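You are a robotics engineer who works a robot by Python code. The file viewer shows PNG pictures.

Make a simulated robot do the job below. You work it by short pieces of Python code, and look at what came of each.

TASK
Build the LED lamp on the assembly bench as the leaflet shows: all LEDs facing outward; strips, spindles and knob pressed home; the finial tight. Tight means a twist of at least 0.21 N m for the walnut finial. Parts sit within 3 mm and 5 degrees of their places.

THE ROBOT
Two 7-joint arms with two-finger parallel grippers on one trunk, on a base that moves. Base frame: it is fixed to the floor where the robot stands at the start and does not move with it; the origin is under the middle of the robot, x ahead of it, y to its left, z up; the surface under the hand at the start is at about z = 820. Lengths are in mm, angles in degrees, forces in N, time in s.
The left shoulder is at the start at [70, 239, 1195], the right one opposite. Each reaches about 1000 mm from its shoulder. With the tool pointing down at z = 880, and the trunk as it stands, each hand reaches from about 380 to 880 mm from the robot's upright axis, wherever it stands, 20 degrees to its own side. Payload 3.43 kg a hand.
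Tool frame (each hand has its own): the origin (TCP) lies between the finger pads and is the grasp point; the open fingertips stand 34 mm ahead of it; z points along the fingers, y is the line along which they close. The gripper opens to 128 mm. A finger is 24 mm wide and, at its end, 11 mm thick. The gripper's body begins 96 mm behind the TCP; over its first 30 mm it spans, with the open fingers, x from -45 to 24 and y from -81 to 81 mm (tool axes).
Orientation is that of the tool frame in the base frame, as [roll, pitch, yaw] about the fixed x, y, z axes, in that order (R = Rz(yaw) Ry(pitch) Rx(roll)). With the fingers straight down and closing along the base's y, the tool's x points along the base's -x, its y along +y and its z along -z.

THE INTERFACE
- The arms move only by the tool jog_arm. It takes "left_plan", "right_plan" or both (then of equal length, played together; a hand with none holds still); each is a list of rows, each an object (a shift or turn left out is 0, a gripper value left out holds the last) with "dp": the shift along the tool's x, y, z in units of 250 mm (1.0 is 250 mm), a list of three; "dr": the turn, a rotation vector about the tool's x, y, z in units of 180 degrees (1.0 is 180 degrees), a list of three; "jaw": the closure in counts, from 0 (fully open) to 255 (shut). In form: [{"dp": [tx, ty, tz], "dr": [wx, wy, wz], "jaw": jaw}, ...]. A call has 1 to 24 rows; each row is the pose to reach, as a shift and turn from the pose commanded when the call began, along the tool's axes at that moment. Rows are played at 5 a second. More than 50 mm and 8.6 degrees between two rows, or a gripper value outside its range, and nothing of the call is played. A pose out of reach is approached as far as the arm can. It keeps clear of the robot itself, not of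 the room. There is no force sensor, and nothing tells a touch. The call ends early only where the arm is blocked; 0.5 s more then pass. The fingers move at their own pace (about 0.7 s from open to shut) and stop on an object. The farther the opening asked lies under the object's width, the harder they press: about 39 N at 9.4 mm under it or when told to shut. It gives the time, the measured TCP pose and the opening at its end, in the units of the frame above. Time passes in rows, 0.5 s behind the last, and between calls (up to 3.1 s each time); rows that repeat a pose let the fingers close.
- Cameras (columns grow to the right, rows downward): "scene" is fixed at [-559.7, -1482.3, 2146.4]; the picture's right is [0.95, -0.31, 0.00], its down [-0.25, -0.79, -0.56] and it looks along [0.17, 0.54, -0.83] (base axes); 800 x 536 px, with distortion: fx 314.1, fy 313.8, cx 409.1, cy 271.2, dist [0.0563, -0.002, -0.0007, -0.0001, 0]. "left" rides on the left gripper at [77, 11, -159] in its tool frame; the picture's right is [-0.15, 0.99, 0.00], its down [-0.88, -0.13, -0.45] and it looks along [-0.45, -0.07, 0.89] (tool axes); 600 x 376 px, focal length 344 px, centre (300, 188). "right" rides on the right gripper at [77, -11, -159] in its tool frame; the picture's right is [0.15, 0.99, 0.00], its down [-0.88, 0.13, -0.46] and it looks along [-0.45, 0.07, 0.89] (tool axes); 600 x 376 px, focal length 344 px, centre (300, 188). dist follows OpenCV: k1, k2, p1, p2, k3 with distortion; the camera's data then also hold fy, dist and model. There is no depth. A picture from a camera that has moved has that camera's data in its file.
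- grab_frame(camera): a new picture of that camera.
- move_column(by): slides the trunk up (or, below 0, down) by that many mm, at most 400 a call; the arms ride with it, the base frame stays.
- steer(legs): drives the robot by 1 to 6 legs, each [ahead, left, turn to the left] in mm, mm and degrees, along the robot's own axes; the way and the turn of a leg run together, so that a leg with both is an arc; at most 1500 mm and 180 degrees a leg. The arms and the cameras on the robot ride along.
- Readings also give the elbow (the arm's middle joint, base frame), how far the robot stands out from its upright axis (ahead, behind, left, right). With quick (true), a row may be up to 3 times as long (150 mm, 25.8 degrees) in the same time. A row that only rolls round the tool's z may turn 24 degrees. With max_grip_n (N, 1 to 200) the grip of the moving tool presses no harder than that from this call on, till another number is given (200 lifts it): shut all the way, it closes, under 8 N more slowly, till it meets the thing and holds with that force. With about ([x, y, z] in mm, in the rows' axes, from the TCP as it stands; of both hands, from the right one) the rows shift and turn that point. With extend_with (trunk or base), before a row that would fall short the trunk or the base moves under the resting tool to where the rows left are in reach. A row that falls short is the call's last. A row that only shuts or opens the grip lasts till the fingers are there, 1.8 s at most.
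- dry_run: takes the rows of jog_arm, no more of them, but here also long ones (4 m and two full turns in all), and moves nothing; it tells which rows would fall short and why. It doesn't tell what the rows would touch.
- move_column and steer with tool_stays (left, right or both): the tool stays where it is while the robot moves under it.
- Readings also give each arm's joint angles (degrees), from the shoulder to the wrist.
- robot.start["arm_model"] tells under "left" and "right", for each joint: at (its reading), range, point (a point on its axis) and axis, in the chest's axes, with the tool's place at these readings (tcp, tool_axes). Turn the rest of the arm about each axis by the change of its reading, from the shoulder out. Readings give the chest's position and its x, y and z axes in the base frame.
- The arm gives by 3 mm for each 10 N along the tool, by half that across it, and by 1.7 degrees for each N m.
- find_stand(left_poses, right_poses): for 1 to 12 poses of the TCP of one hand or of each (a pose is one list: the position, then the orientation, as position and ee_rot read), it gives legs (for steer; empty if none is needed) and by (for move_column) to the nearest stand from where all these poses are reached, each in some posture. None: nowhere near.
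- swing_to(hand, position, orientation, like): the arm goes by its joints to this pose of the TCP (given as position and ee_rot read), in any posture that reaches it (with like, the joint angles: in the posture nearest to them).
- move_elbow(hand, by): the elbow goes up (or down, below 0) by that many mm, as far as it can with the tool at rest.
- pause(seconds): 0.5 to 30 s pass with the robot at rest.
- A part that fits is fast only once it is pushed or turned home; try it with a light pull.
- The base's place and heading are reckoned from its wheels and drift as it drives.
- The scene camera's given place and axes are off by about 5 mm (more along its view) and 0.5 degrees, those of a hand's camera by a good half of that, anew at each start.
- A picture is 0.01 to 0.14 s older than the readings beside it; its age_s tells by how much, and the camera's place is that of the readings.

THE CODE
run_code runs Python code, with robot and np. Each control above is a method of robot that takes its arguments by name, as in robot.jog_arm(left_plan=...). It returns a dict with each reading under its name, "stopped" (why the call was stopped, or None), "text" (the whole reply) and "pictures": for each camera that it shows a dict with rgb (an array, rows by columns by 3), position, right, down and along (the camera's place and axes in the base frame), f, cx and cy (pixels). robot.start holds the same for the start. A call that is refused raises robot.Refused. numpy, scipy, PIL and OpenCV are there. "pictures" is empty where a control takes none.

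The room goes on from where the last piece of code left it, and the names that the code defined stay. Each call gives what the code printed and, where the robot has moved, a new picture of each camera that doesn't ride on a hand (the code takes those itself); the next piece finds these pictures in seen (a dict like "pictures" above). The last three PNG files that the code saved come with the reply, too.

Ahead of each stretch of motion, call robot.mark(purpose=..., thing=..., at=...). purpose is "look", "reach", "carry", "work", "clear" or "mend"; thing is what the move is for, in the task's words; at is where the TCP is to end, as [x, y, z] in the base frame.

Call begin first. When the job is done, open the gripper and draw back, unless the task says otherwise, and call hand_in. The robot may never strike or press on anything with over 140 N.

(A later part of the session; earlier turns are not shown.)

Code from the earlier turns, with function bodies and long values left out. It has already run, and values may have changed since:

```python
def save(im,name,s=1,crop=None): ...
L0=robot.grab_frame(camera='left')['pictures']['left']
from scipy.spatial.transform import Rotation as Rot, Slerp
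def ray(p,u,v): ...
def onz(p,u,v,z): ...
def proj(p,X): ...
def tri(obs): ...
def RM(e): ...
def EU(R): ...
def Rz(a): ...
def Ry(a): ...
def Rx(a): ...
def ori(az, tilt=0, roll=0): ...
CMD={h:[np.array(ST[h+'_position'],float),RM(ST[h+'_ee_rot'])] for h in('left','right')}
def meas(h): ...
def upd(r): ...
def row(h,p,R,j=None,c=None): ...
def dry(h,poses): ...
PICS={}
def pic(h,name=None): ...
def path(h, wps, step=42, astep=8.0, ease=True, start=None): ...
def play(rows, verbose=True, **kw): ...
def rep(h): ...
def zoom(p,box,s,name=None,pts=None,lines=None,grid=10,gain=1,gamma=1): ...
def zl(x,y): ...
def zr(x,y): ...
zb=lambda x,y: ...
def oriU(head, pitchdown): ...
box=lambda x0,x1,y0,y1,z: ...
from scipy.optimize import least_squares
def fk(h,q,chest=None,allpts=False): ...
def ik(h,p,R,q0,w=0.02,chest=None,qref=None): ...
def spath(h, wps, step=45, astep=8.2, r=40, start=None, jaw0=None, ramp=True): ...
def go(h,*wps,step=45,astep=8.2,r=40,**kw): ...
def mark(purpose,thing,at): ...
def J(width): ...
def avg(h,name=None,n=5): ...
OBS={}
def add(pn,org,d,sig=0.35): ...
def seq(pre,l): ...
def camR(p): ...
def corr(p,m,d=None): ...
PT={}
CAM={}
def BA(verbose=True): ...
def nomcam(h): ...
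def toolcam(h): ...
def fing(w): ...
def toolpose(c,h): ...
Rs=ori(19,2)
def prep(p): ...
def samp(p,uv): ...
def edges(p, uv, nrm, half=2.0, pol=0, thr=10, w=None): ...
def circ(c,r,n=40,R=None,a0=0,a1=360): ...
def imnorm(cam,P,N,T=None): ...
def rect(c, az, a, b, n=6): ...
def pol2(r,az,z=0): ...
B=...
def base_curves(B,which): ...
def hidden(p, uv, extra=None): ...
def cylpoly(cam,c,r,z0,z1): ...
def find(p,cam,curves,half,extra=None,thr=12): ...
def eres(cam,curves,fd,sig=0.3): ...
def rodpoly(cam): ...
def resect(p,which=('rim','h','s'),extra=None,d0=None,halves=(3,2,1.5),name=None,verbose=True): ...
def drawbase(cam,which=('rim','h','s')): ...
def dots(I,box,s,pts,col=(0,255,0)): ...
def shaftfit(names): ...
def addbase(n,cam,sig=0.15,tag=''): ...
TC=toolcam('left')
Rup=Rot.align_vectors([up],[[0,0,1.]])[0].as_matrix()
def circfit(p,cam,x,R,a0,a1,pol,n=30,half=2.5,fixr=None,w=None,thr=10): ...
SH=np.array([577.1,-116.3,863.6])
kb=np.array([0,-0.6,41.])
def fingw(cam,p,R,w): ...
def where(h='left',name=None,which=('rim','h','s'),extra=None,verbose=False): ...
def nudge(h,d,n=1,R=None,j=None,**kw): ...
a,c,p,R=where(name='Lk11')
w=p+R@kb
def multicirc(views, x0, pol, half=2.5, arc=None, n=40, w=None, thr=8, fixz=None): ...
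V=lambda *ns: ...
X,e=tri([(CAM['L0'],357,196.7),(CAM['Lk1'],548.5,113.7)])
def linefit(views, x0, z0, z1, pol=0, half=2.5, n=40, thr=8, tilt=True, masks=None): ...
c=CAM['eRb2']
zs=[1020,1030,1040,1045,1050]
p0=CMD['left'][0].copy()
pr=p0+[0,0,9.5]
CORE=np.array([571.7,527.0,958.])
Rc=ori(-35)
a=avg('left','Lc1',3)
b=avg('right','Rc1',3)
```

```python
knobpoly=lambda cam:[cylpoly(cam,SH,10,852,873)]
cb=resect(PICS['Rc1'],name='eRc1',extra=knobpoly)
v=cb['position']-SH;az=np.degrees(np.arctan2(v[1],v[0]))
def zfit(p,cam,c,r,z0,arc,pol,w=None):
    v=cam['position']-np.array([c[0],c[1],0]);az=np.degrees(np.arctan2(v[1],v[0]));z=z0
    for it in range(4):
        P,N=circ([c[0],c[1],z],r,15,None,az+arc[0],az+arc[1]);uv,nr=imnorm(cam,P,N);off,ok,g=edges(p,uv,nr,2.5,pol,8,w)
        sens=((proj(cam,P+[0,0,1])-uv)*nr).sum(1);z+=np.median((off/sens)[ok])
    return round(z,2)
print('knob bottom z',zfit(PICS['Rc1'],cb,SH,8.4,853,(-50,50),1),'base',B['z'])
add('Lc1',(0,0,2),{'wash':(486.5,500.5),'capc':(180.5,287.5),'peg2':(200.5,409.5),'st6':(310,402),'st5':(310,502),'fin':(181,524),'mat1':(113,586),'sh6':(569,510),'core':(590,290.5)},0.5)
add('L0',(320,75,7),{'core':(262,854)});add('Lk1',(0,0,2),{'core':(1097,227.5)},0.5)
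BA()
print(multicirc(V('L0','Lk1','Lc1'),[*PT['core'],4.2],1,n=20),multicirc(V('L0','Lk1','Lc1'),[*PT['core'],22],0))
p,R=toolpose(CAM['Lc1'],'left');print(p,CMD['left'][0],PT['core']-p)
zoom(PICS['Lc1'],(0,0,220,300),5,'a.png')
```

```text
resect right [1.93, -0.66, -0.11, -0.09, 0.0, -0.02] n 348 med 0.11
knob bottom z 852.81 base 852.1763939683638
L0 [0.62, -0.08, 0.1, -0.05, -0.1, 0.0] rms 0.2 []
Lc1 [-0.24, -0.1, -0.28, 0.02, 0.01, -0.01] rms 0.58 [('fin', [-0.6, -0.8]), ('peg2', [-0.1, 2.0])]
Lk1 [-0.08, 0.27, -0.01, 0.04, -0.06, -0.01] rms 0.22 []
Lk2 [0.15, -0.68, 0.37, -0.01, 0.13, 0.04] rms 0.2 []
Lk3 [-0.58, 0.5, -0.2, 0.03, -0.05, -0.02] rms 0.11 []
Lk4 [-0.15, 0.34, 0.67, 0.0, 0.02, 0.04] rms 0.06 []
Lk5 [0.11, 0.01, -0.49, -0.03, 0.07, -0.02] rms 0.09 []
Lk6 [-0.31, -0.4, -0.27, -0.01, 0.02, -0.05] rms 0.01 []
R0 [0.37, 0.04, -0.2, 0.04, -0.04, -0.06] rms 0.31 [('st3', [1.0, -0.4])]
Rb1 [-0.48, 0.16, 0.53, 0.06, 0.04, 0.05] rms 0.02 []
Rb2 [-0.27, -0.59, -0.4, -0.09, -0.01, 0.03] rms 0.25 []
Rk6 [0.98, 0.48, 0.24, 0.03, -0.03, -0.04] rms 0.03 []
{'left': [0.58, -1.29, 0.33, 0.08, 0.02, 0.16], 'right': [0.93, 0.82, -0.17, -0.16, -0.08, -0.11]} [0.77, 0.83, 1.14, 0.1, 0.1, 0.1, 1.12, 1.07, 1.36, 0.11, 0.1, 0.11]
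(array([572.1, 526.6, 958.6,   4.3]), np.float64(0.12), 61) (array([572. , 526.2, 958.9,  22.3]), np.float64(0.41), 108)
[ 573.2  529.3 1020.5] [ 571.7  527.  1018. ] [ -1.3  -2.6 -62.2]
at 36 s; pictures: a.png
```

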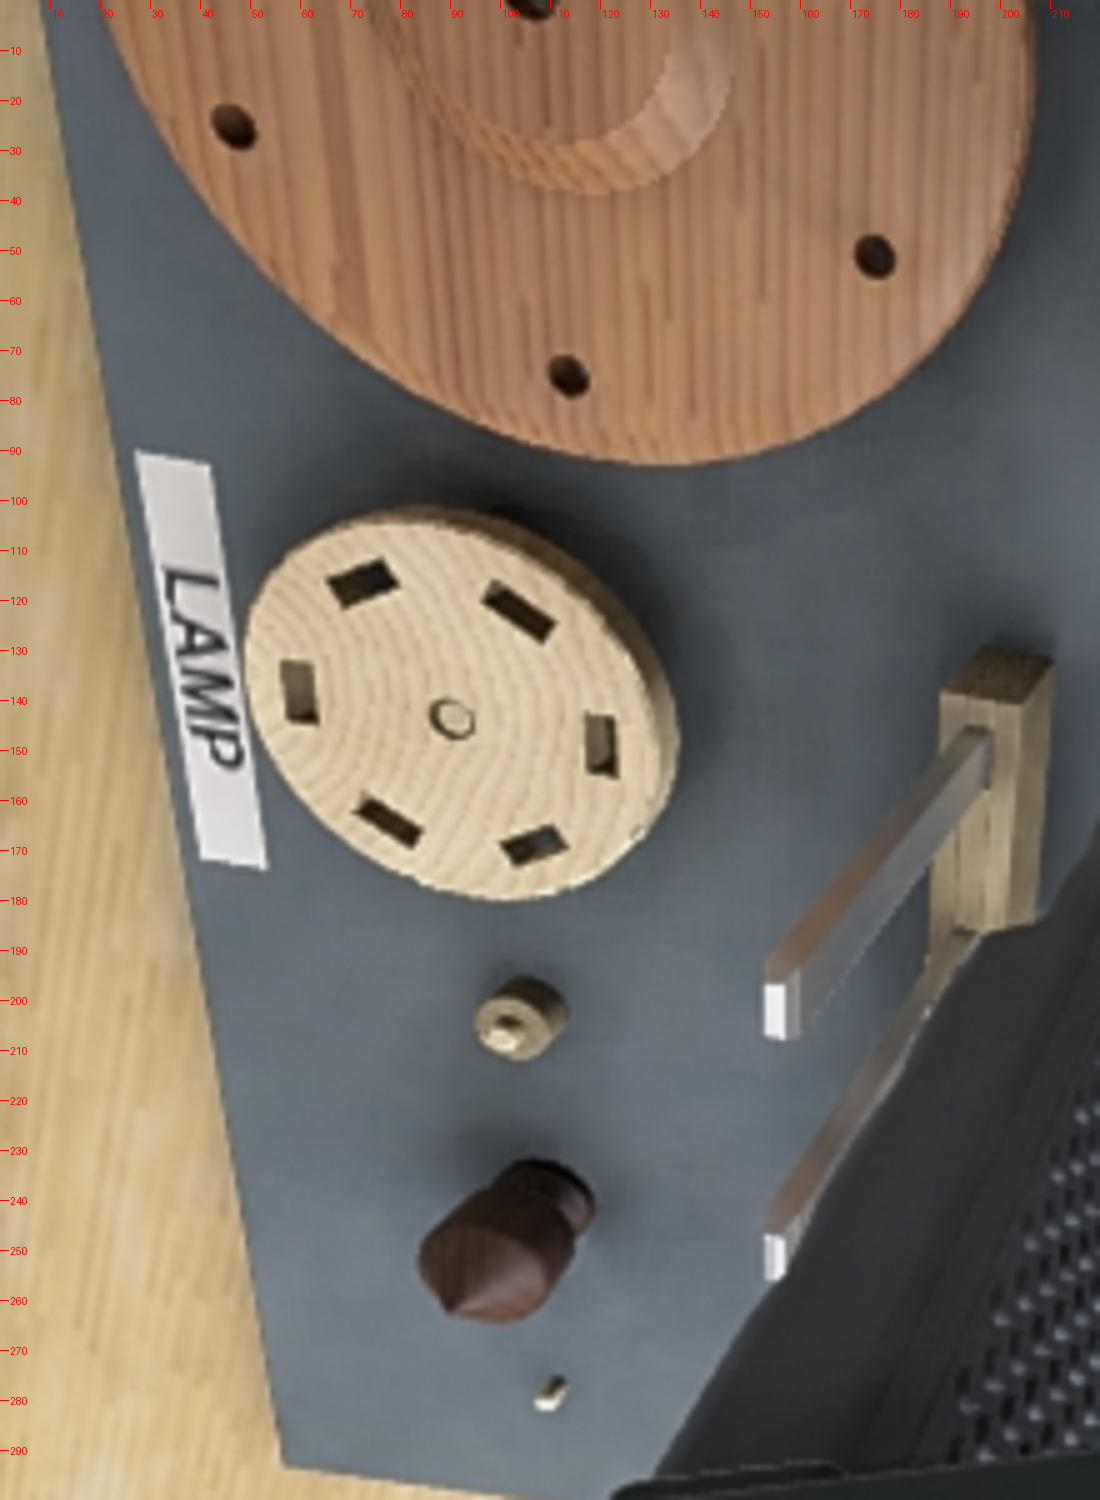

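```python
OBS[('Lc1','peg2')]=(100.3,206.8,0.5)
NOM={h:nomcam(h) for h in('left','right')}
def nomcam(h): return NOM[h]
TC=toolcam('left')
y0=circfit(PICS['Lk6'],TC,[-0.9,-0.5,20.3,6.2],Rup,0,360,-1);print(y0)
pc=CMD['left'][0]+(PT['core']-p)-Rc@np.array([0,y0[0][1],0])+[0,0,-3]
go('left',(pc,Rc,J(56),30))
a=avg('left','Lc2',3)
play({'left':[(pc,Rc,255)]})
b=avg('left','Lc3',3)
I=np.hstack([np.array(zoom(a,(210,60,390,270),4)),np.array(zoom(b,(210,60,390,270),4))]);save(I,'a.png')
```

```text
(array([-1.2, -0.9, 20.3,  6.2]), np.float64(0.06), 30)
left t 37.0 pos [570.7 524.6 953.2] err [-0.2 -0.5  0.4] rot err [0.09, 0.3, -0.2] grip 56.3 q [87.2, 70.1, -87.1, 94.1, 89.0, -90.4, -11.2]
left t 38.0 pos [570.8 524.7 953.7] err [-0.1 -0.4  0.9] rot err [0.25, -0.17, -0.1] grip 45.8 q [87.2, 70.3, -87.0, 94.5, 88.7, -90.2, -10.9]
at 38 s; pictures: scene, a.png
```

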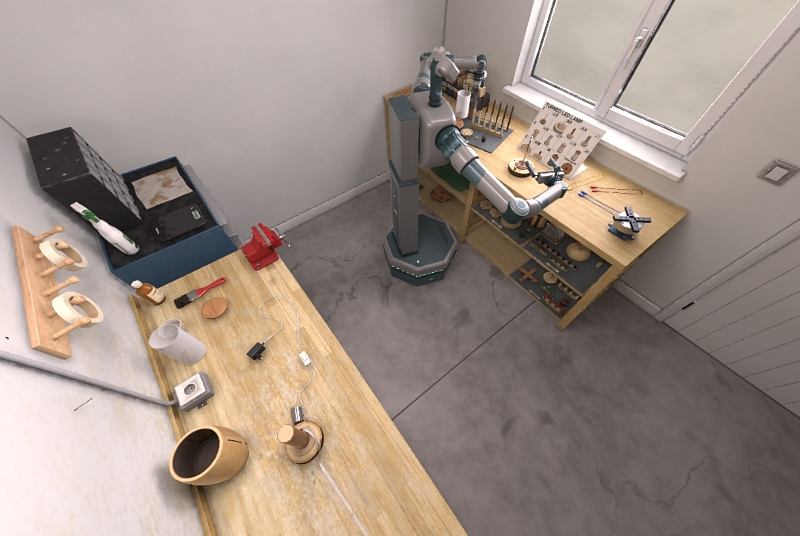

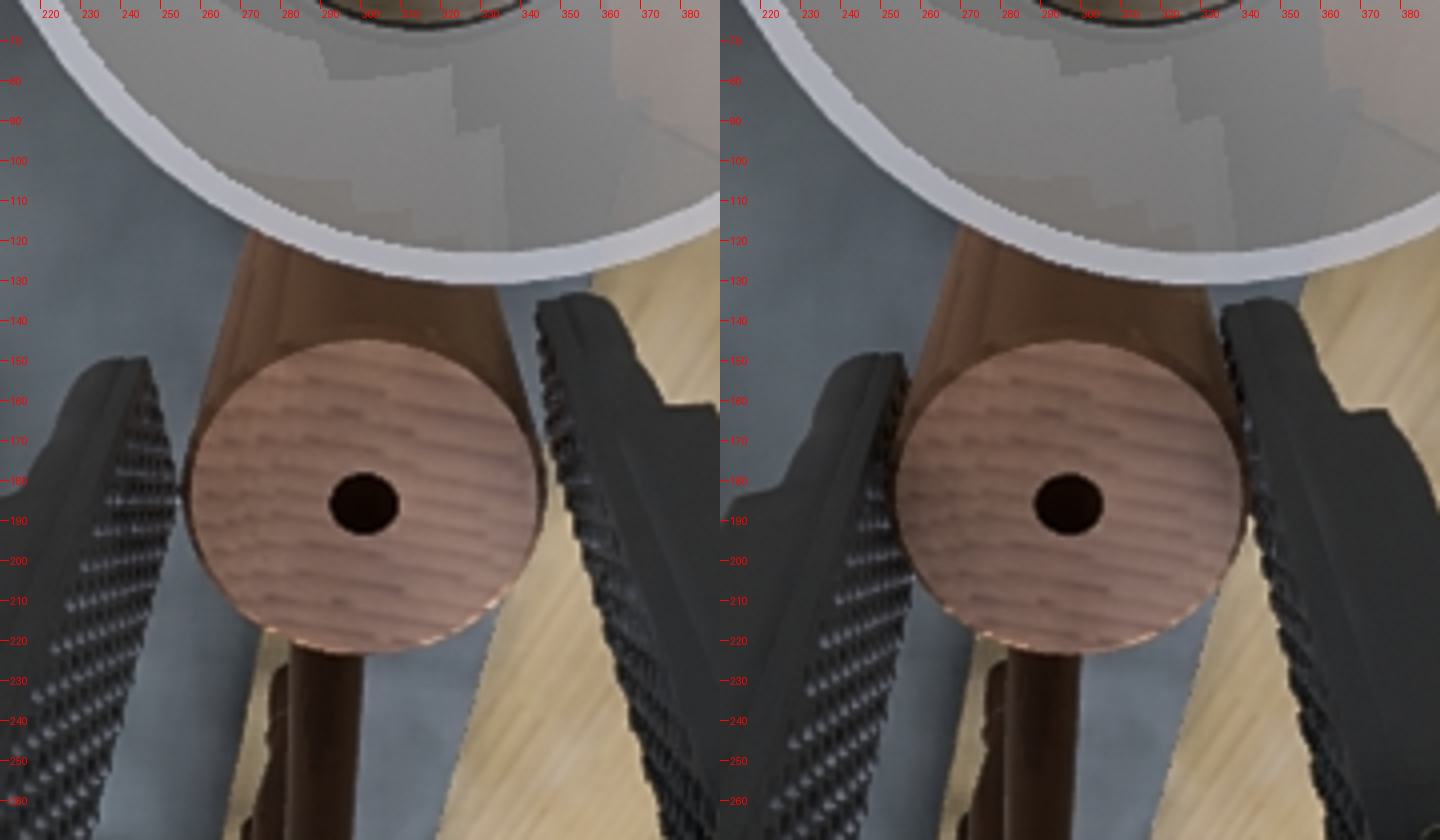

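```python
R1=ori(-10);ROD=np.array([B['x'],B['y'],1050.])
ph=ROD+[-1.0,-0.5,12+126]
wps=[(pc+[0,0,40],Rc,None,25),(pc+[0,0,235],Rc),(ph+[0,40,22],R1),(ph,R1,None,20)]
print(dry('left',[(w[0],w[1]) for w in wps]+[(ph+[0,0,-205],R1)]))
mark('carry','core',ph+[0,0,-205])
go('left',*wps,r=35)
a=avg('left','Lc4',3);b=avg('right','Rc4',3)
save(a,'a.png',2);zoom(b,(250,0,360,80),10,'b.png');zoom(a,(210,30,390,240),5,'c.png')
```

```text
every row is in reach
left t 43.6 pos [ 636.8  -95.7 1186.1] err [ 0.7  0.4 -1.9] rot err [0.03, 0.2, 0.0] grip 45.8 q [116.0, -2.0, -96.8, 61.6, 116.3, -95.7, 53.3]
at 44 s; pictures: scene, a.png, b.png, c.png
```

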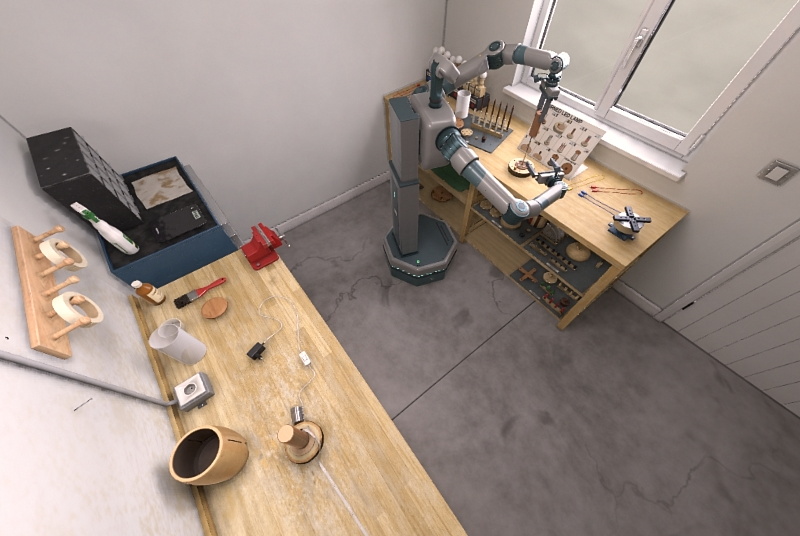

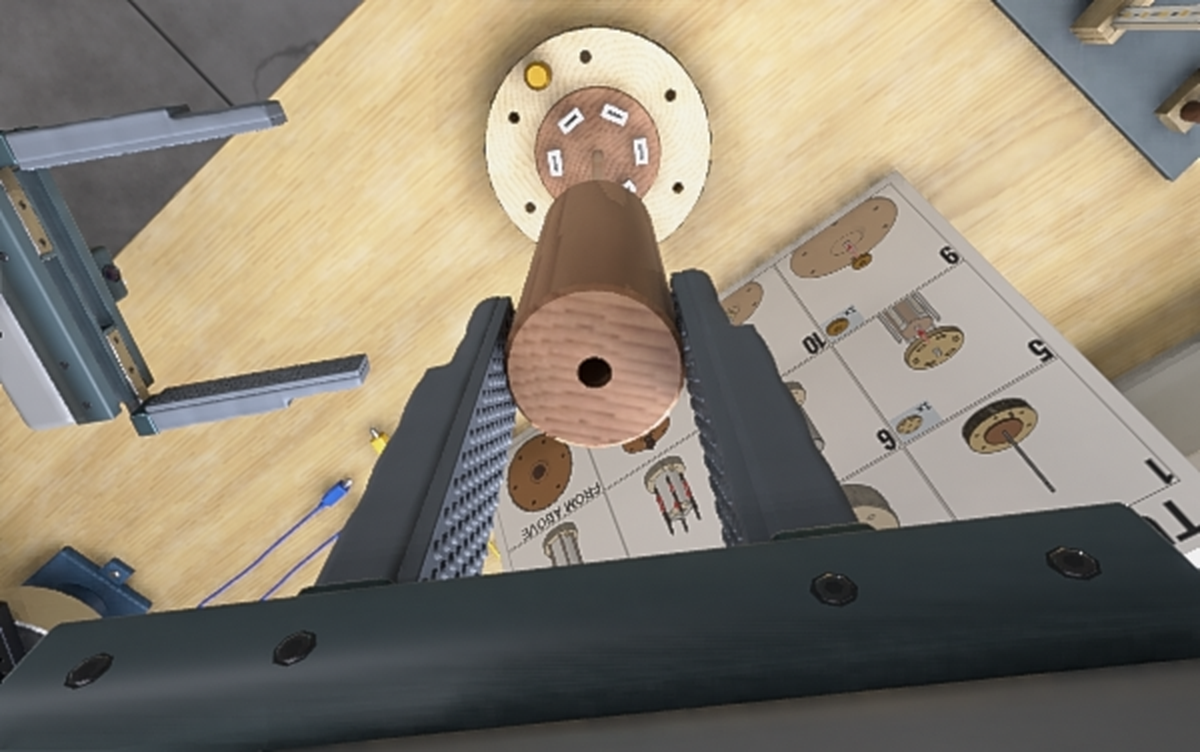

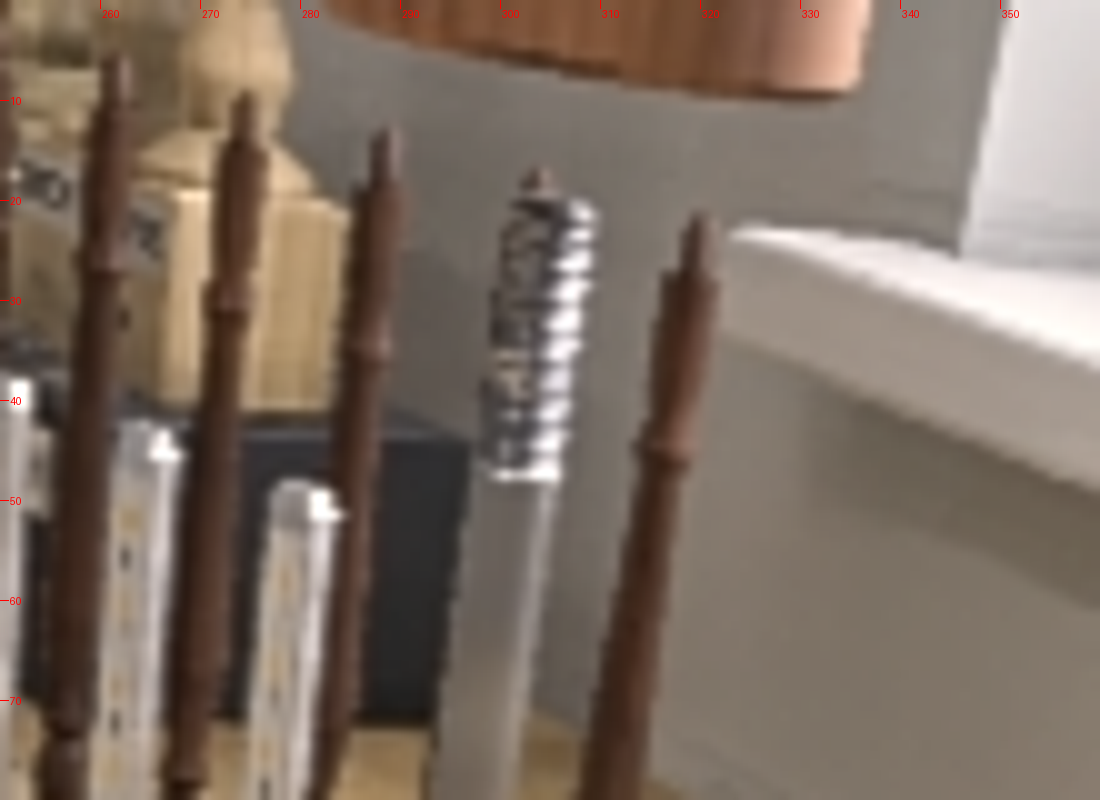

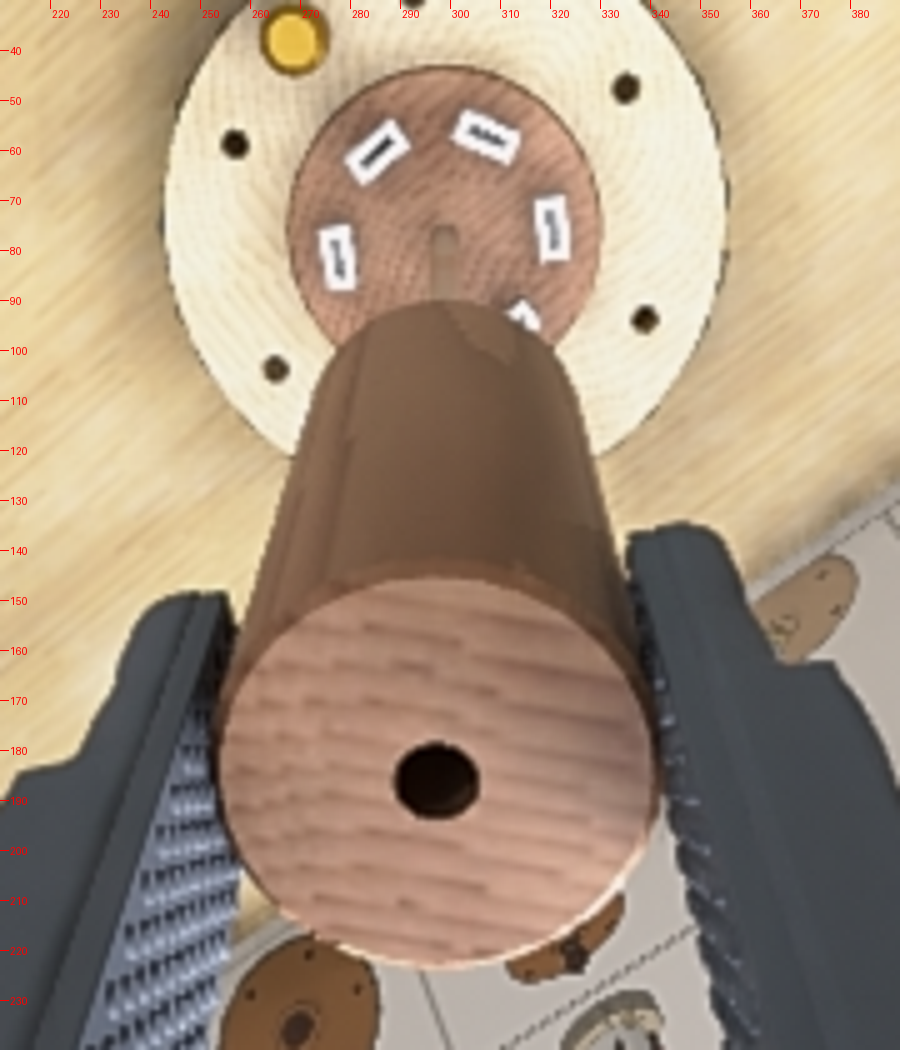

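```python
def silh(cam,A,Bq,r,n=20,r2=None):
    A=np.array(A,float);Bq=np.array(Bq,float);t=np.linspace(0,1,n)[:,None];ax=(Bq-A)/np.linalg.norm(Bq-A);r2=r if r2 is None else r2
    v=cam['position']-A;v=v-ax*(v@ax);dd=np.linalg.norm(v);v/=dd;s=np.cross(ax,v);ca=r/dd;o=[]
    for sg in(-1,1):
        N=ca*v+sg*np.sqrt(1-ca*ca)*s;o.append((A+t*(Bq-A)+(r+t*(r2-r))*N,np.tile(N,(n,1)),np.tile(ax,(n,1))))
    return o
def arc(cam,c,r,a0,a1,n=20,ax=(0,0,1.)):
    ax=np.array(ax,float);ax/=np.linalg.norm(ax);v=cam['position']-c;v=v-ax*(v@ax);v/=np.linalg.norm(v);R=np.c_[v,np.cross(ax,v),ax]
    P,N=circ(c,r,n,R,a0,a1);return P,N,np.cross(ax,N)
def gfit(views,model,x0,prior=None,halves=(3,2,1.5,1.2),thr=8,sig=0.3,mask=True,loss='cauchy'):
    # model(x,k,cam)-> list of (P,N,T,pol[,w])
    x=np.array(x0,float)
    for half in halves:
        FD=[]
        for k,(p,cam,*ex) in enumerate(views):
            fd=[]
            for P,N,T,pol,*w in model(x,k,cam):
                uv,nr=imnorm(cam,P,N,T);off,ok,g=edges(p,uv,nr,half,pol,thr,w[0] if w else None)
                ok=ok|((g>thr)&(np.abs(off)<half-.5)&(uv[:,1]>1)&(uv[:,1]<=3))
                if mask: ok&=~hidden(p,uv,ex[0] if ex else None)
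                fd.append((np.where(ok)[0],(uv+off[:,None]*nr)[ok],nr[ok]))
            FD.append(fd)
        xp=x.copy()
        def f(x):
            r=[((proj(cam,c[0][i])-e)*nr).sum(1)/sig for k,(p,cam,*ex) in enumerate(views) for c,(i,e,nr) in zip(model(x,k,cam),FD[k])]
            return np.concatenate(r+[(x-xp)*0.01]+([prior(x)] if prior else []))
        s=least_squares(f,x,loss=loss);x=s.x
    info=[[(len(i),round(float(np.mean(((proj(cam,c[0][i])-e)*nr).sum(1))),2) if len(i) else None) for c,(i,e,nr) in zip(model(x,k,cam),FD[k])] for k,(p,cam,*ex) in enumerate(views)]
    return x,info
def showfit(p,cam,curves,box,s,name=None,**kw):
    I=dots(zoom(p,box,s,**kw),[int(round(v)) for v in box],s,np.vstack([proj(cam,c[0]) for c in curves]))
    if name: I.save(name)
    return I
def coremodel(x,k,cam):
    A=x[:3];ax=np.array([x[3]/130,x[4]/130,1]);ax/=np.linalg.norm(ax);T=A+130*ax;r=x[5]
    if k==0: return [(*arc(cam,A,r,-70,70,24,ax),0),(*arc(cam,T,4.5,0,360,24,ax),1)]+[(*c,0) for c in silh(cam,A+5*ax,A+85*ax,r)]
    return [(*arc(cam,A,r,-75,75,30,ax),0)]+[(*c,0) for c in silh(cam,A+1.5*ax,A+hvis*ax,r,8)]
def corefit(a,b,x0):
    cl=resect(a,extra=lambda cam:knobpoly(cam)+[cylpoly(cam,x0,25,x0[2],x0[2]+130)]);cr=resect(b,extra=knobpoly)
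    x,info=gfit([(a,cl),(b,cr)],coremodel,x0,prior=lambda x:np.r_[(x[5]-23)*3,x[3:5]*.3])
    rod=linefit([(b,cr)],[B['x'],B['y'],3.9],900,1020,tilt=False)
    print('core',x.round(2).tolist(),info,'rod in right view',rod,'tool',toolpose(cl,'left')[0],CMD['left'][0])
    return x,cl,cr
hvis=6
x,cl,cr=corefit(PICS['Lc4'],PICS['Rc4'],[B['x']+1,B['y'],1062,0,0,23])
showfit(PICS['Lc4'],cl,coremodel(x,0,cl),(230,60,370,230),6,'a.png');showfit(PICS['Rc4'],cr,coremodel(x,1,cr),(260,0,350,50),12,'b.png')
print(B['x'],B['y'])
```

```text
resect left [0.18, 0.24, 0.55, 0.05, -0.07, 0.11] n 307 med 0.11
resect right [1.75, -1.06, -0.09, -0.16, -0.08, -0.01] n 345 med 0.12
core [637.47, -95.58, 1061.35, -1.29, -0.26, 23.52] [[(24, -0.14), (24, 0.29), (15, 0.07), (20, 0.05)], [(25, 0.24), (0, None), (8, -0.2)]] rod in right view (array([636.6, -97.3, 636.6, -97.3,   4. ]), np.float64(0.12), 83) tool [ 636.4  -94.8 1189.5] [ 636.1  -96.1 1188. ]
637.130723570441 -95.62548869597082
at 44 s; pictures: a.png, b.png
```

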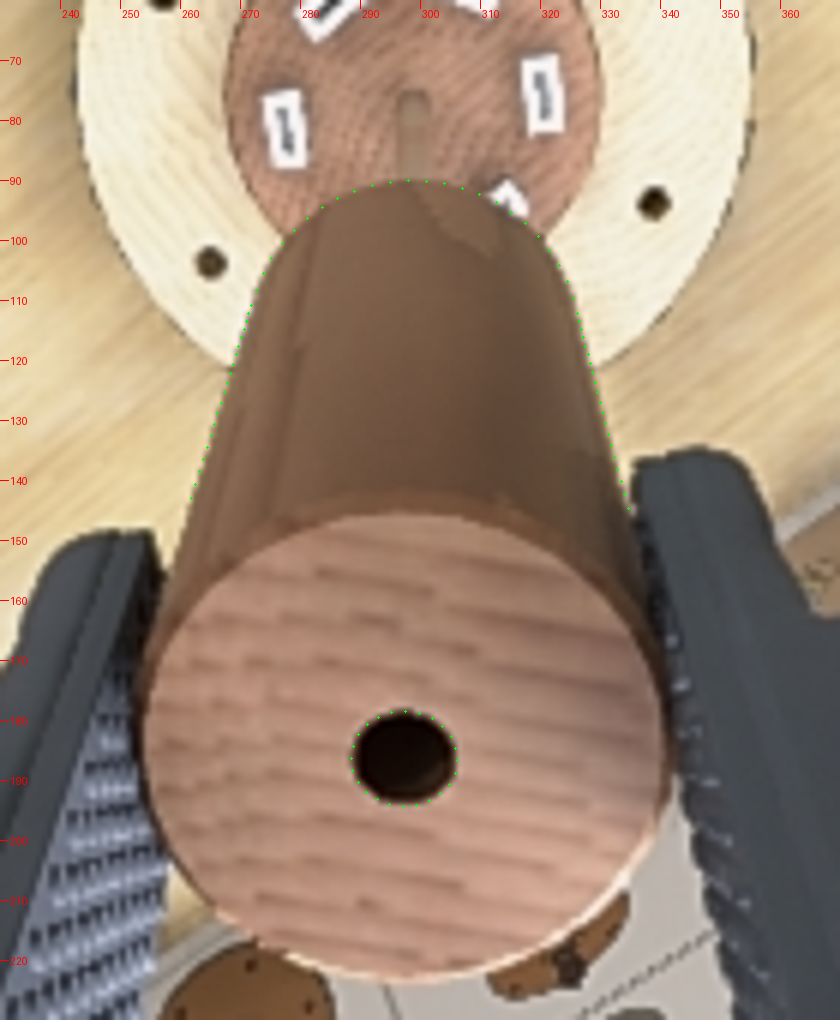

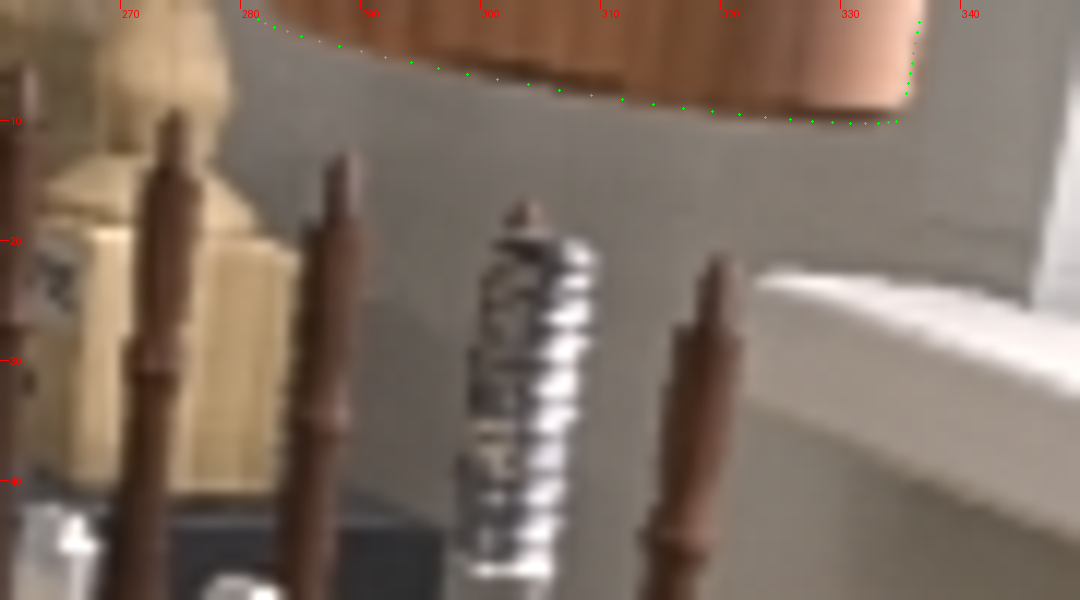

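```python
def about(h,pt,rotvec_deg,shift):
    # new command: turn about world point pt (in command coordinates), then shift
    p,R=CMD[h];Q=Rot.from_rotvec(np.radians(rotvec_deg)).as_matrix();return pt+Q@(p-pt)+np.array(shift,float),Q@R
p,R=about('left',CMD['left'][0]-[0,0,128],[-0.08,0.35,0],[-0.45,0,-8.5])
nudge('left',p-CMD['left'][0],2,R)
a=avg('left','Lc5',3);b=avg('right','Rc5',3);hvis=12
x,cl,cr=corefit(a,b,[B['x'],B['y'],1053,0,0,23.3])
showfit(b,cr,coremodel(x,1,cr),(260,0,350,50),12,'b.png')
```

```text
left t 44.4 pos [ 636.1  -95.9 1177.7] err [-0.4  0.  -1.8] rot err [0.21, -0.17, -0.0] grip 45.8 q [115.4, -1.8, -96.9, 62.6, 115.9, -95.0, 53.9]
resect left [0.38, 0.87, 2.11, 0.1, -0.06, 0.06] n 303 med 0.11
resect right [1.63, -0.84, -0.12, -0.17, -0.08, -0.01] n 346 med 0.12
core [637.15, -95.65, 1054.4, -1.09, -0.52, 23.48] [[(24, -0.07), (24, 0.29), (15, 0.04), (20, 0.04)], [(23, 0.2), (2, -0.74), (8, -0.14)]] rod in right view (array([636.6, -97.2, 636.6, -97.2,   4. ]), np.float64(0.12), 83) tool [ 636.3  -95.2 1182.6] [ 636.5  -95.9 1179.5]
at 44 s; pictures: scene, b.png
```

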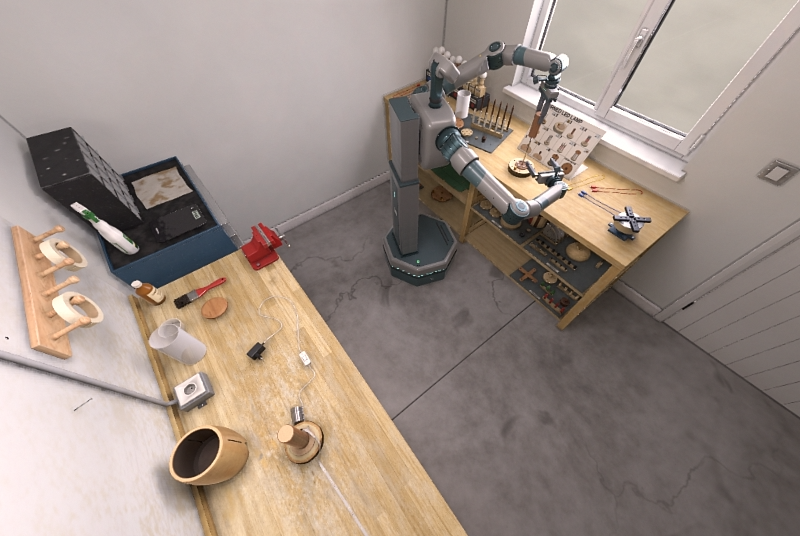

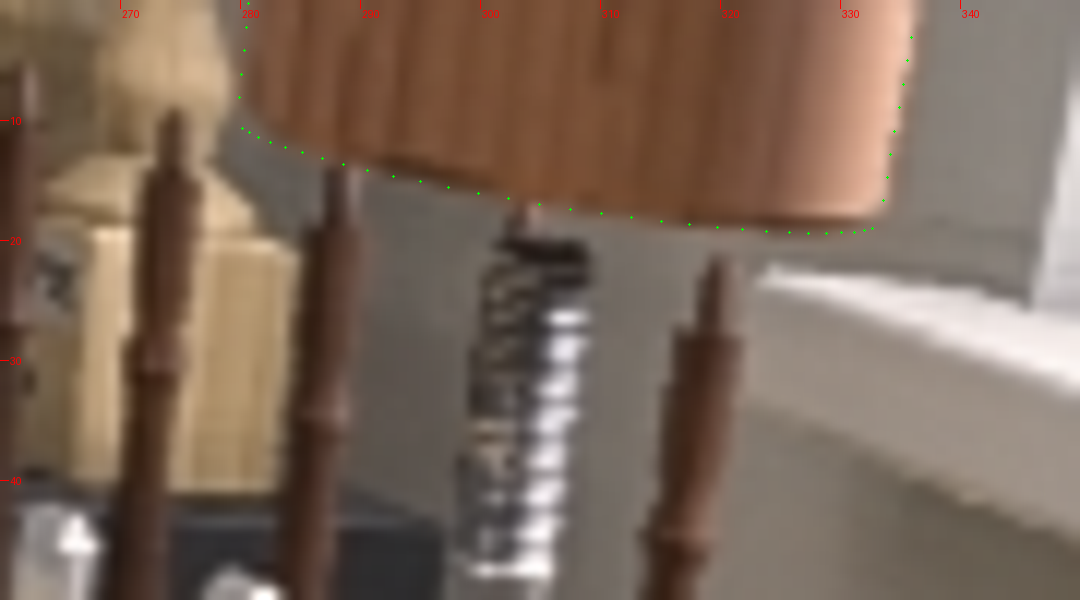

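```python
nudge('left',[-0.25,0,-14],5)
a=avg('left','Lc6',3);b=avg('right','Rc6',3);hvis=22
x,cl,cr=corefit(a,b,[B['x'],B['y'],1040,-1,-0.5,23.4])
showfit(b,cr,coremodel(x,1,cr),(260,0,350,70),12,'b.png')
```

```text
left t 45.7 pos [ 637.7  -95.6 1165.5] err [1.5 0.3 0. ] rot err [0.13, -0.05, -0.0] grip 45.8 q [114.7, -1.4, -97.9, 64.0, 115.8, -93.5, 54.4]
resect left [0.47, 0.16, 1.57, -0.01, -0.16, 0.1] n 303 med 0.11
resect right [1.83, -0.81, -0.28, -0.12, -0.05, -0.03] n 347 med 0.13
core [637.37, -95.31, 1040.41, -0.75, -0.52, 23.47] [[(24, -0.06), (24, 0.29), (15, 0.04), (20, 0.04)], [(26, 0.27), (5, -0.33), (8, -0.24)]] rod in right view (array([636.8, -96.7, 636.8, -96.7,   4. ]), np.float64(0.08), 81) tool [ 636.9  -94.8 1168.6] [ 636.2  -95.9 1165.5]
at 46 s; pictures: scene, b.png
```

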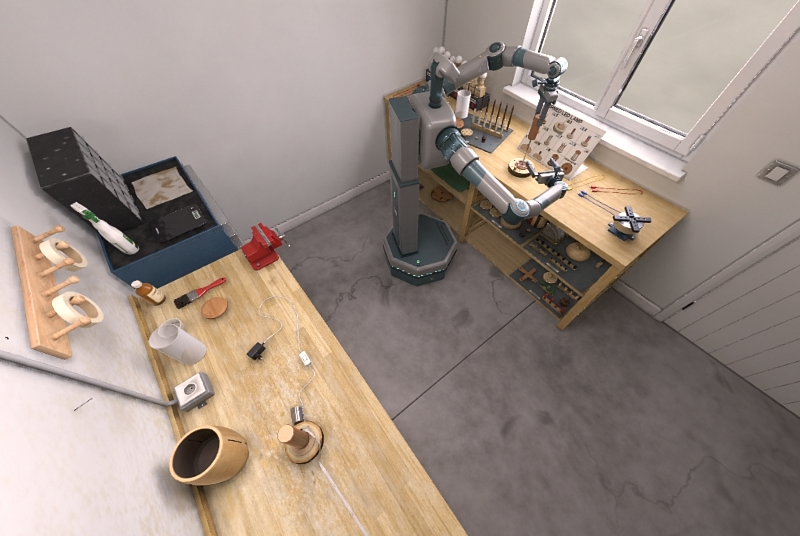

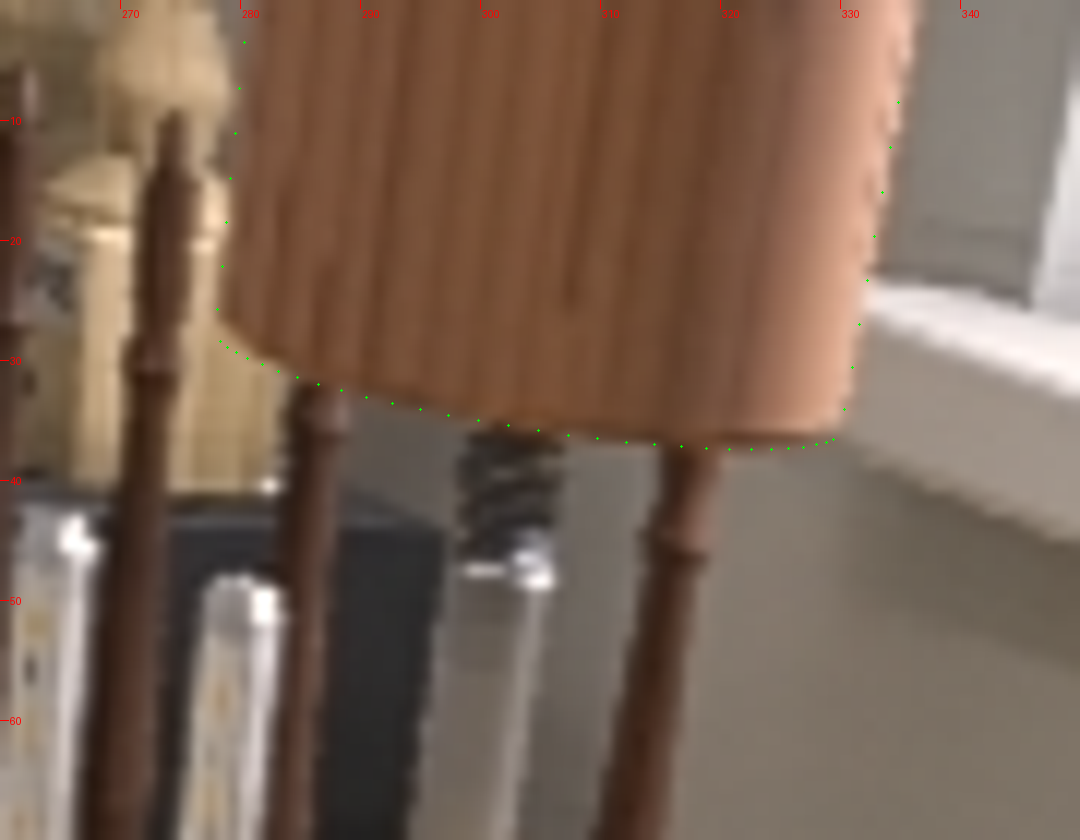

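```python
p,R=about('left',CMD['left'][0]-[0,0,128],[-0.15,0.2,0],[-0.2,-0.2,0])
go('left',(p+[0,0,-30],R,None,12),(p+[0,0,-170],R,None,22),(p+[0,0,-184],R,None,7))
a=avg('left','Lc7',3);b=avg('right','Rc7',3)
corepoly=lambda cam:[cylpoly(cam,(B['x'],B['y']),25,857,990)]
cr=resect(b,extra=lambda c:knobpoly(c)+corepoly(c));cl=resect(a,extra=lambda c:knobpoly(c)+corepoly(c))
print(toolpose(cl,'left')[0],CMD['left'][0])
print('core top',gfit([(a,cl)],lambda x,k,cam:[(*arc(cam,np.r_[B['x'],B['y'],x[0]],4.4,0,360,24),1)],[987]))
save(a,'a.png',2);save(b,'b.png',2)
```

```text
left t 48.4 pos [636.5 -96.2 985.8] err [ 0.  -0.4  4.3] rot err [0.08, -0.22, -0.1] grip 45.8 q [101.9, 0.2, -104.8, 73.6, 106.0, -79.3, 60.2]
resect right [0.28, 0.0, -0.83, -0.04, -0.0, -0.03] n 201 med 0.13
resect left [-1.13, 1.64, -0.03, 0.01, -0.33, 0.09] n 221 med 0.21
[635.8 -94.5 986.9] [636.5 -95.8 981.5]
core top (array([985.2]), [[(17, -0.31)]])
at 48 s; pictures: scene, a.png, b.png
```

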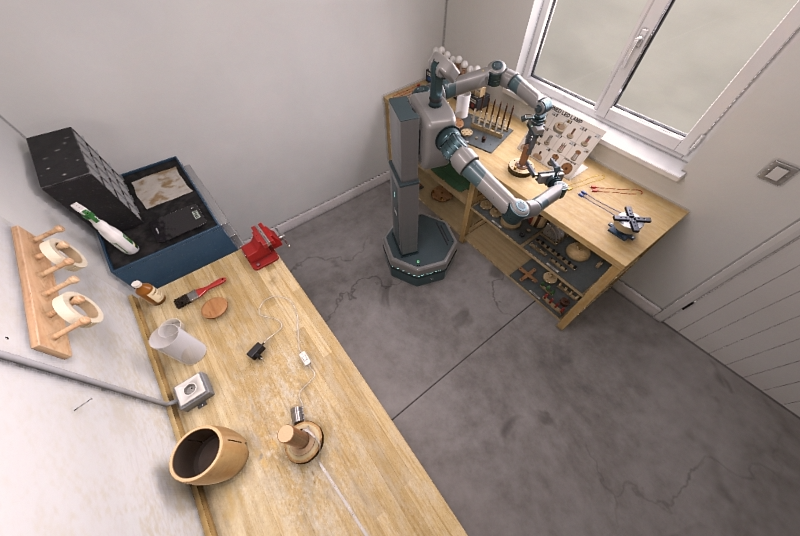

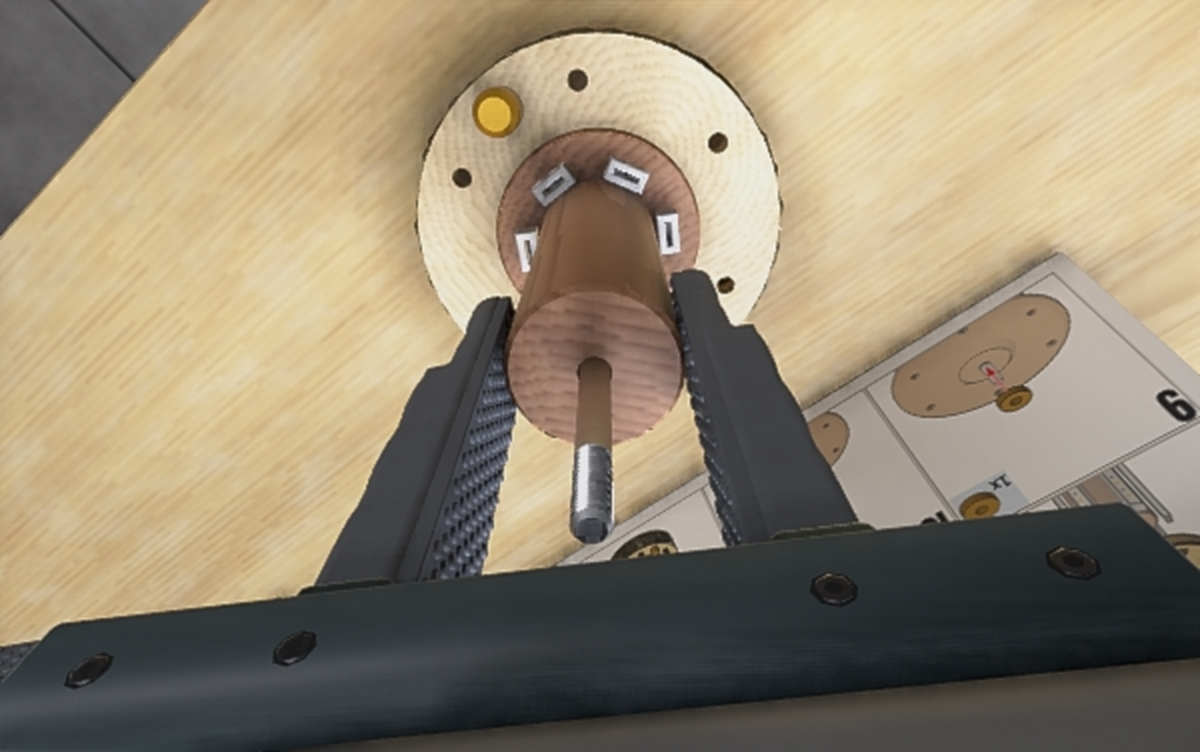

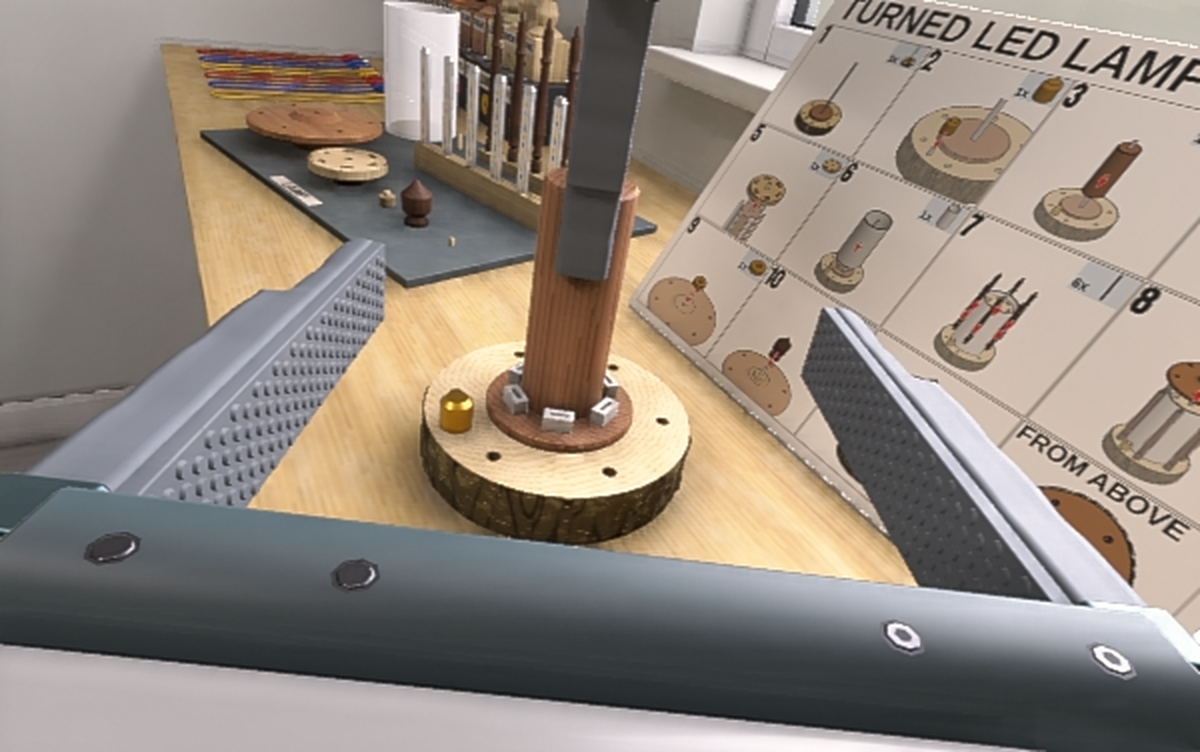

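```python
p0,R=CMD['left'];p0=p0.copy()
mark('clear','core',p0+[0,0,115])
play({'left':[(p0+[0,0,2.5],R,J(56))]*2},verbose=False)
Rp=ori(35.4);XOFF=7.4;YPAD=-0.9
def strip_tcp(k): return PT['st%d'%k]+Rp@np.array([XOFF,-YPAD,0])+[0,0,4-1.5]
pt=strip_tcp(1);print(pt)
mark('reach','LED strip 1',pt)
go('left',(p0+[0,0,45],R,None,25),(p0+[0,0,125],R),(pt+[0,-30,100],Rp,J(26)),(pt+[0,0,42],Rp,J(24),25),r=22)
a=avg('left','Ls1a',3);save(a,'a.png',2);zoom(a,(240,40,360,200),7,'b.png')
```

```text
[655.4 238.5 965.1]
left t 52.7 pos [ 655.2  237.6 1007.9] err [-0.2 -0.9  0.8] rot err [-0.14, 0.02, 0.2] grip 24.8 q [109.8, 37.0, -113.3, 91.7, 105.7, -78.7, 85.5]
at 53 s; pictures: scene, a.png, b.png
```

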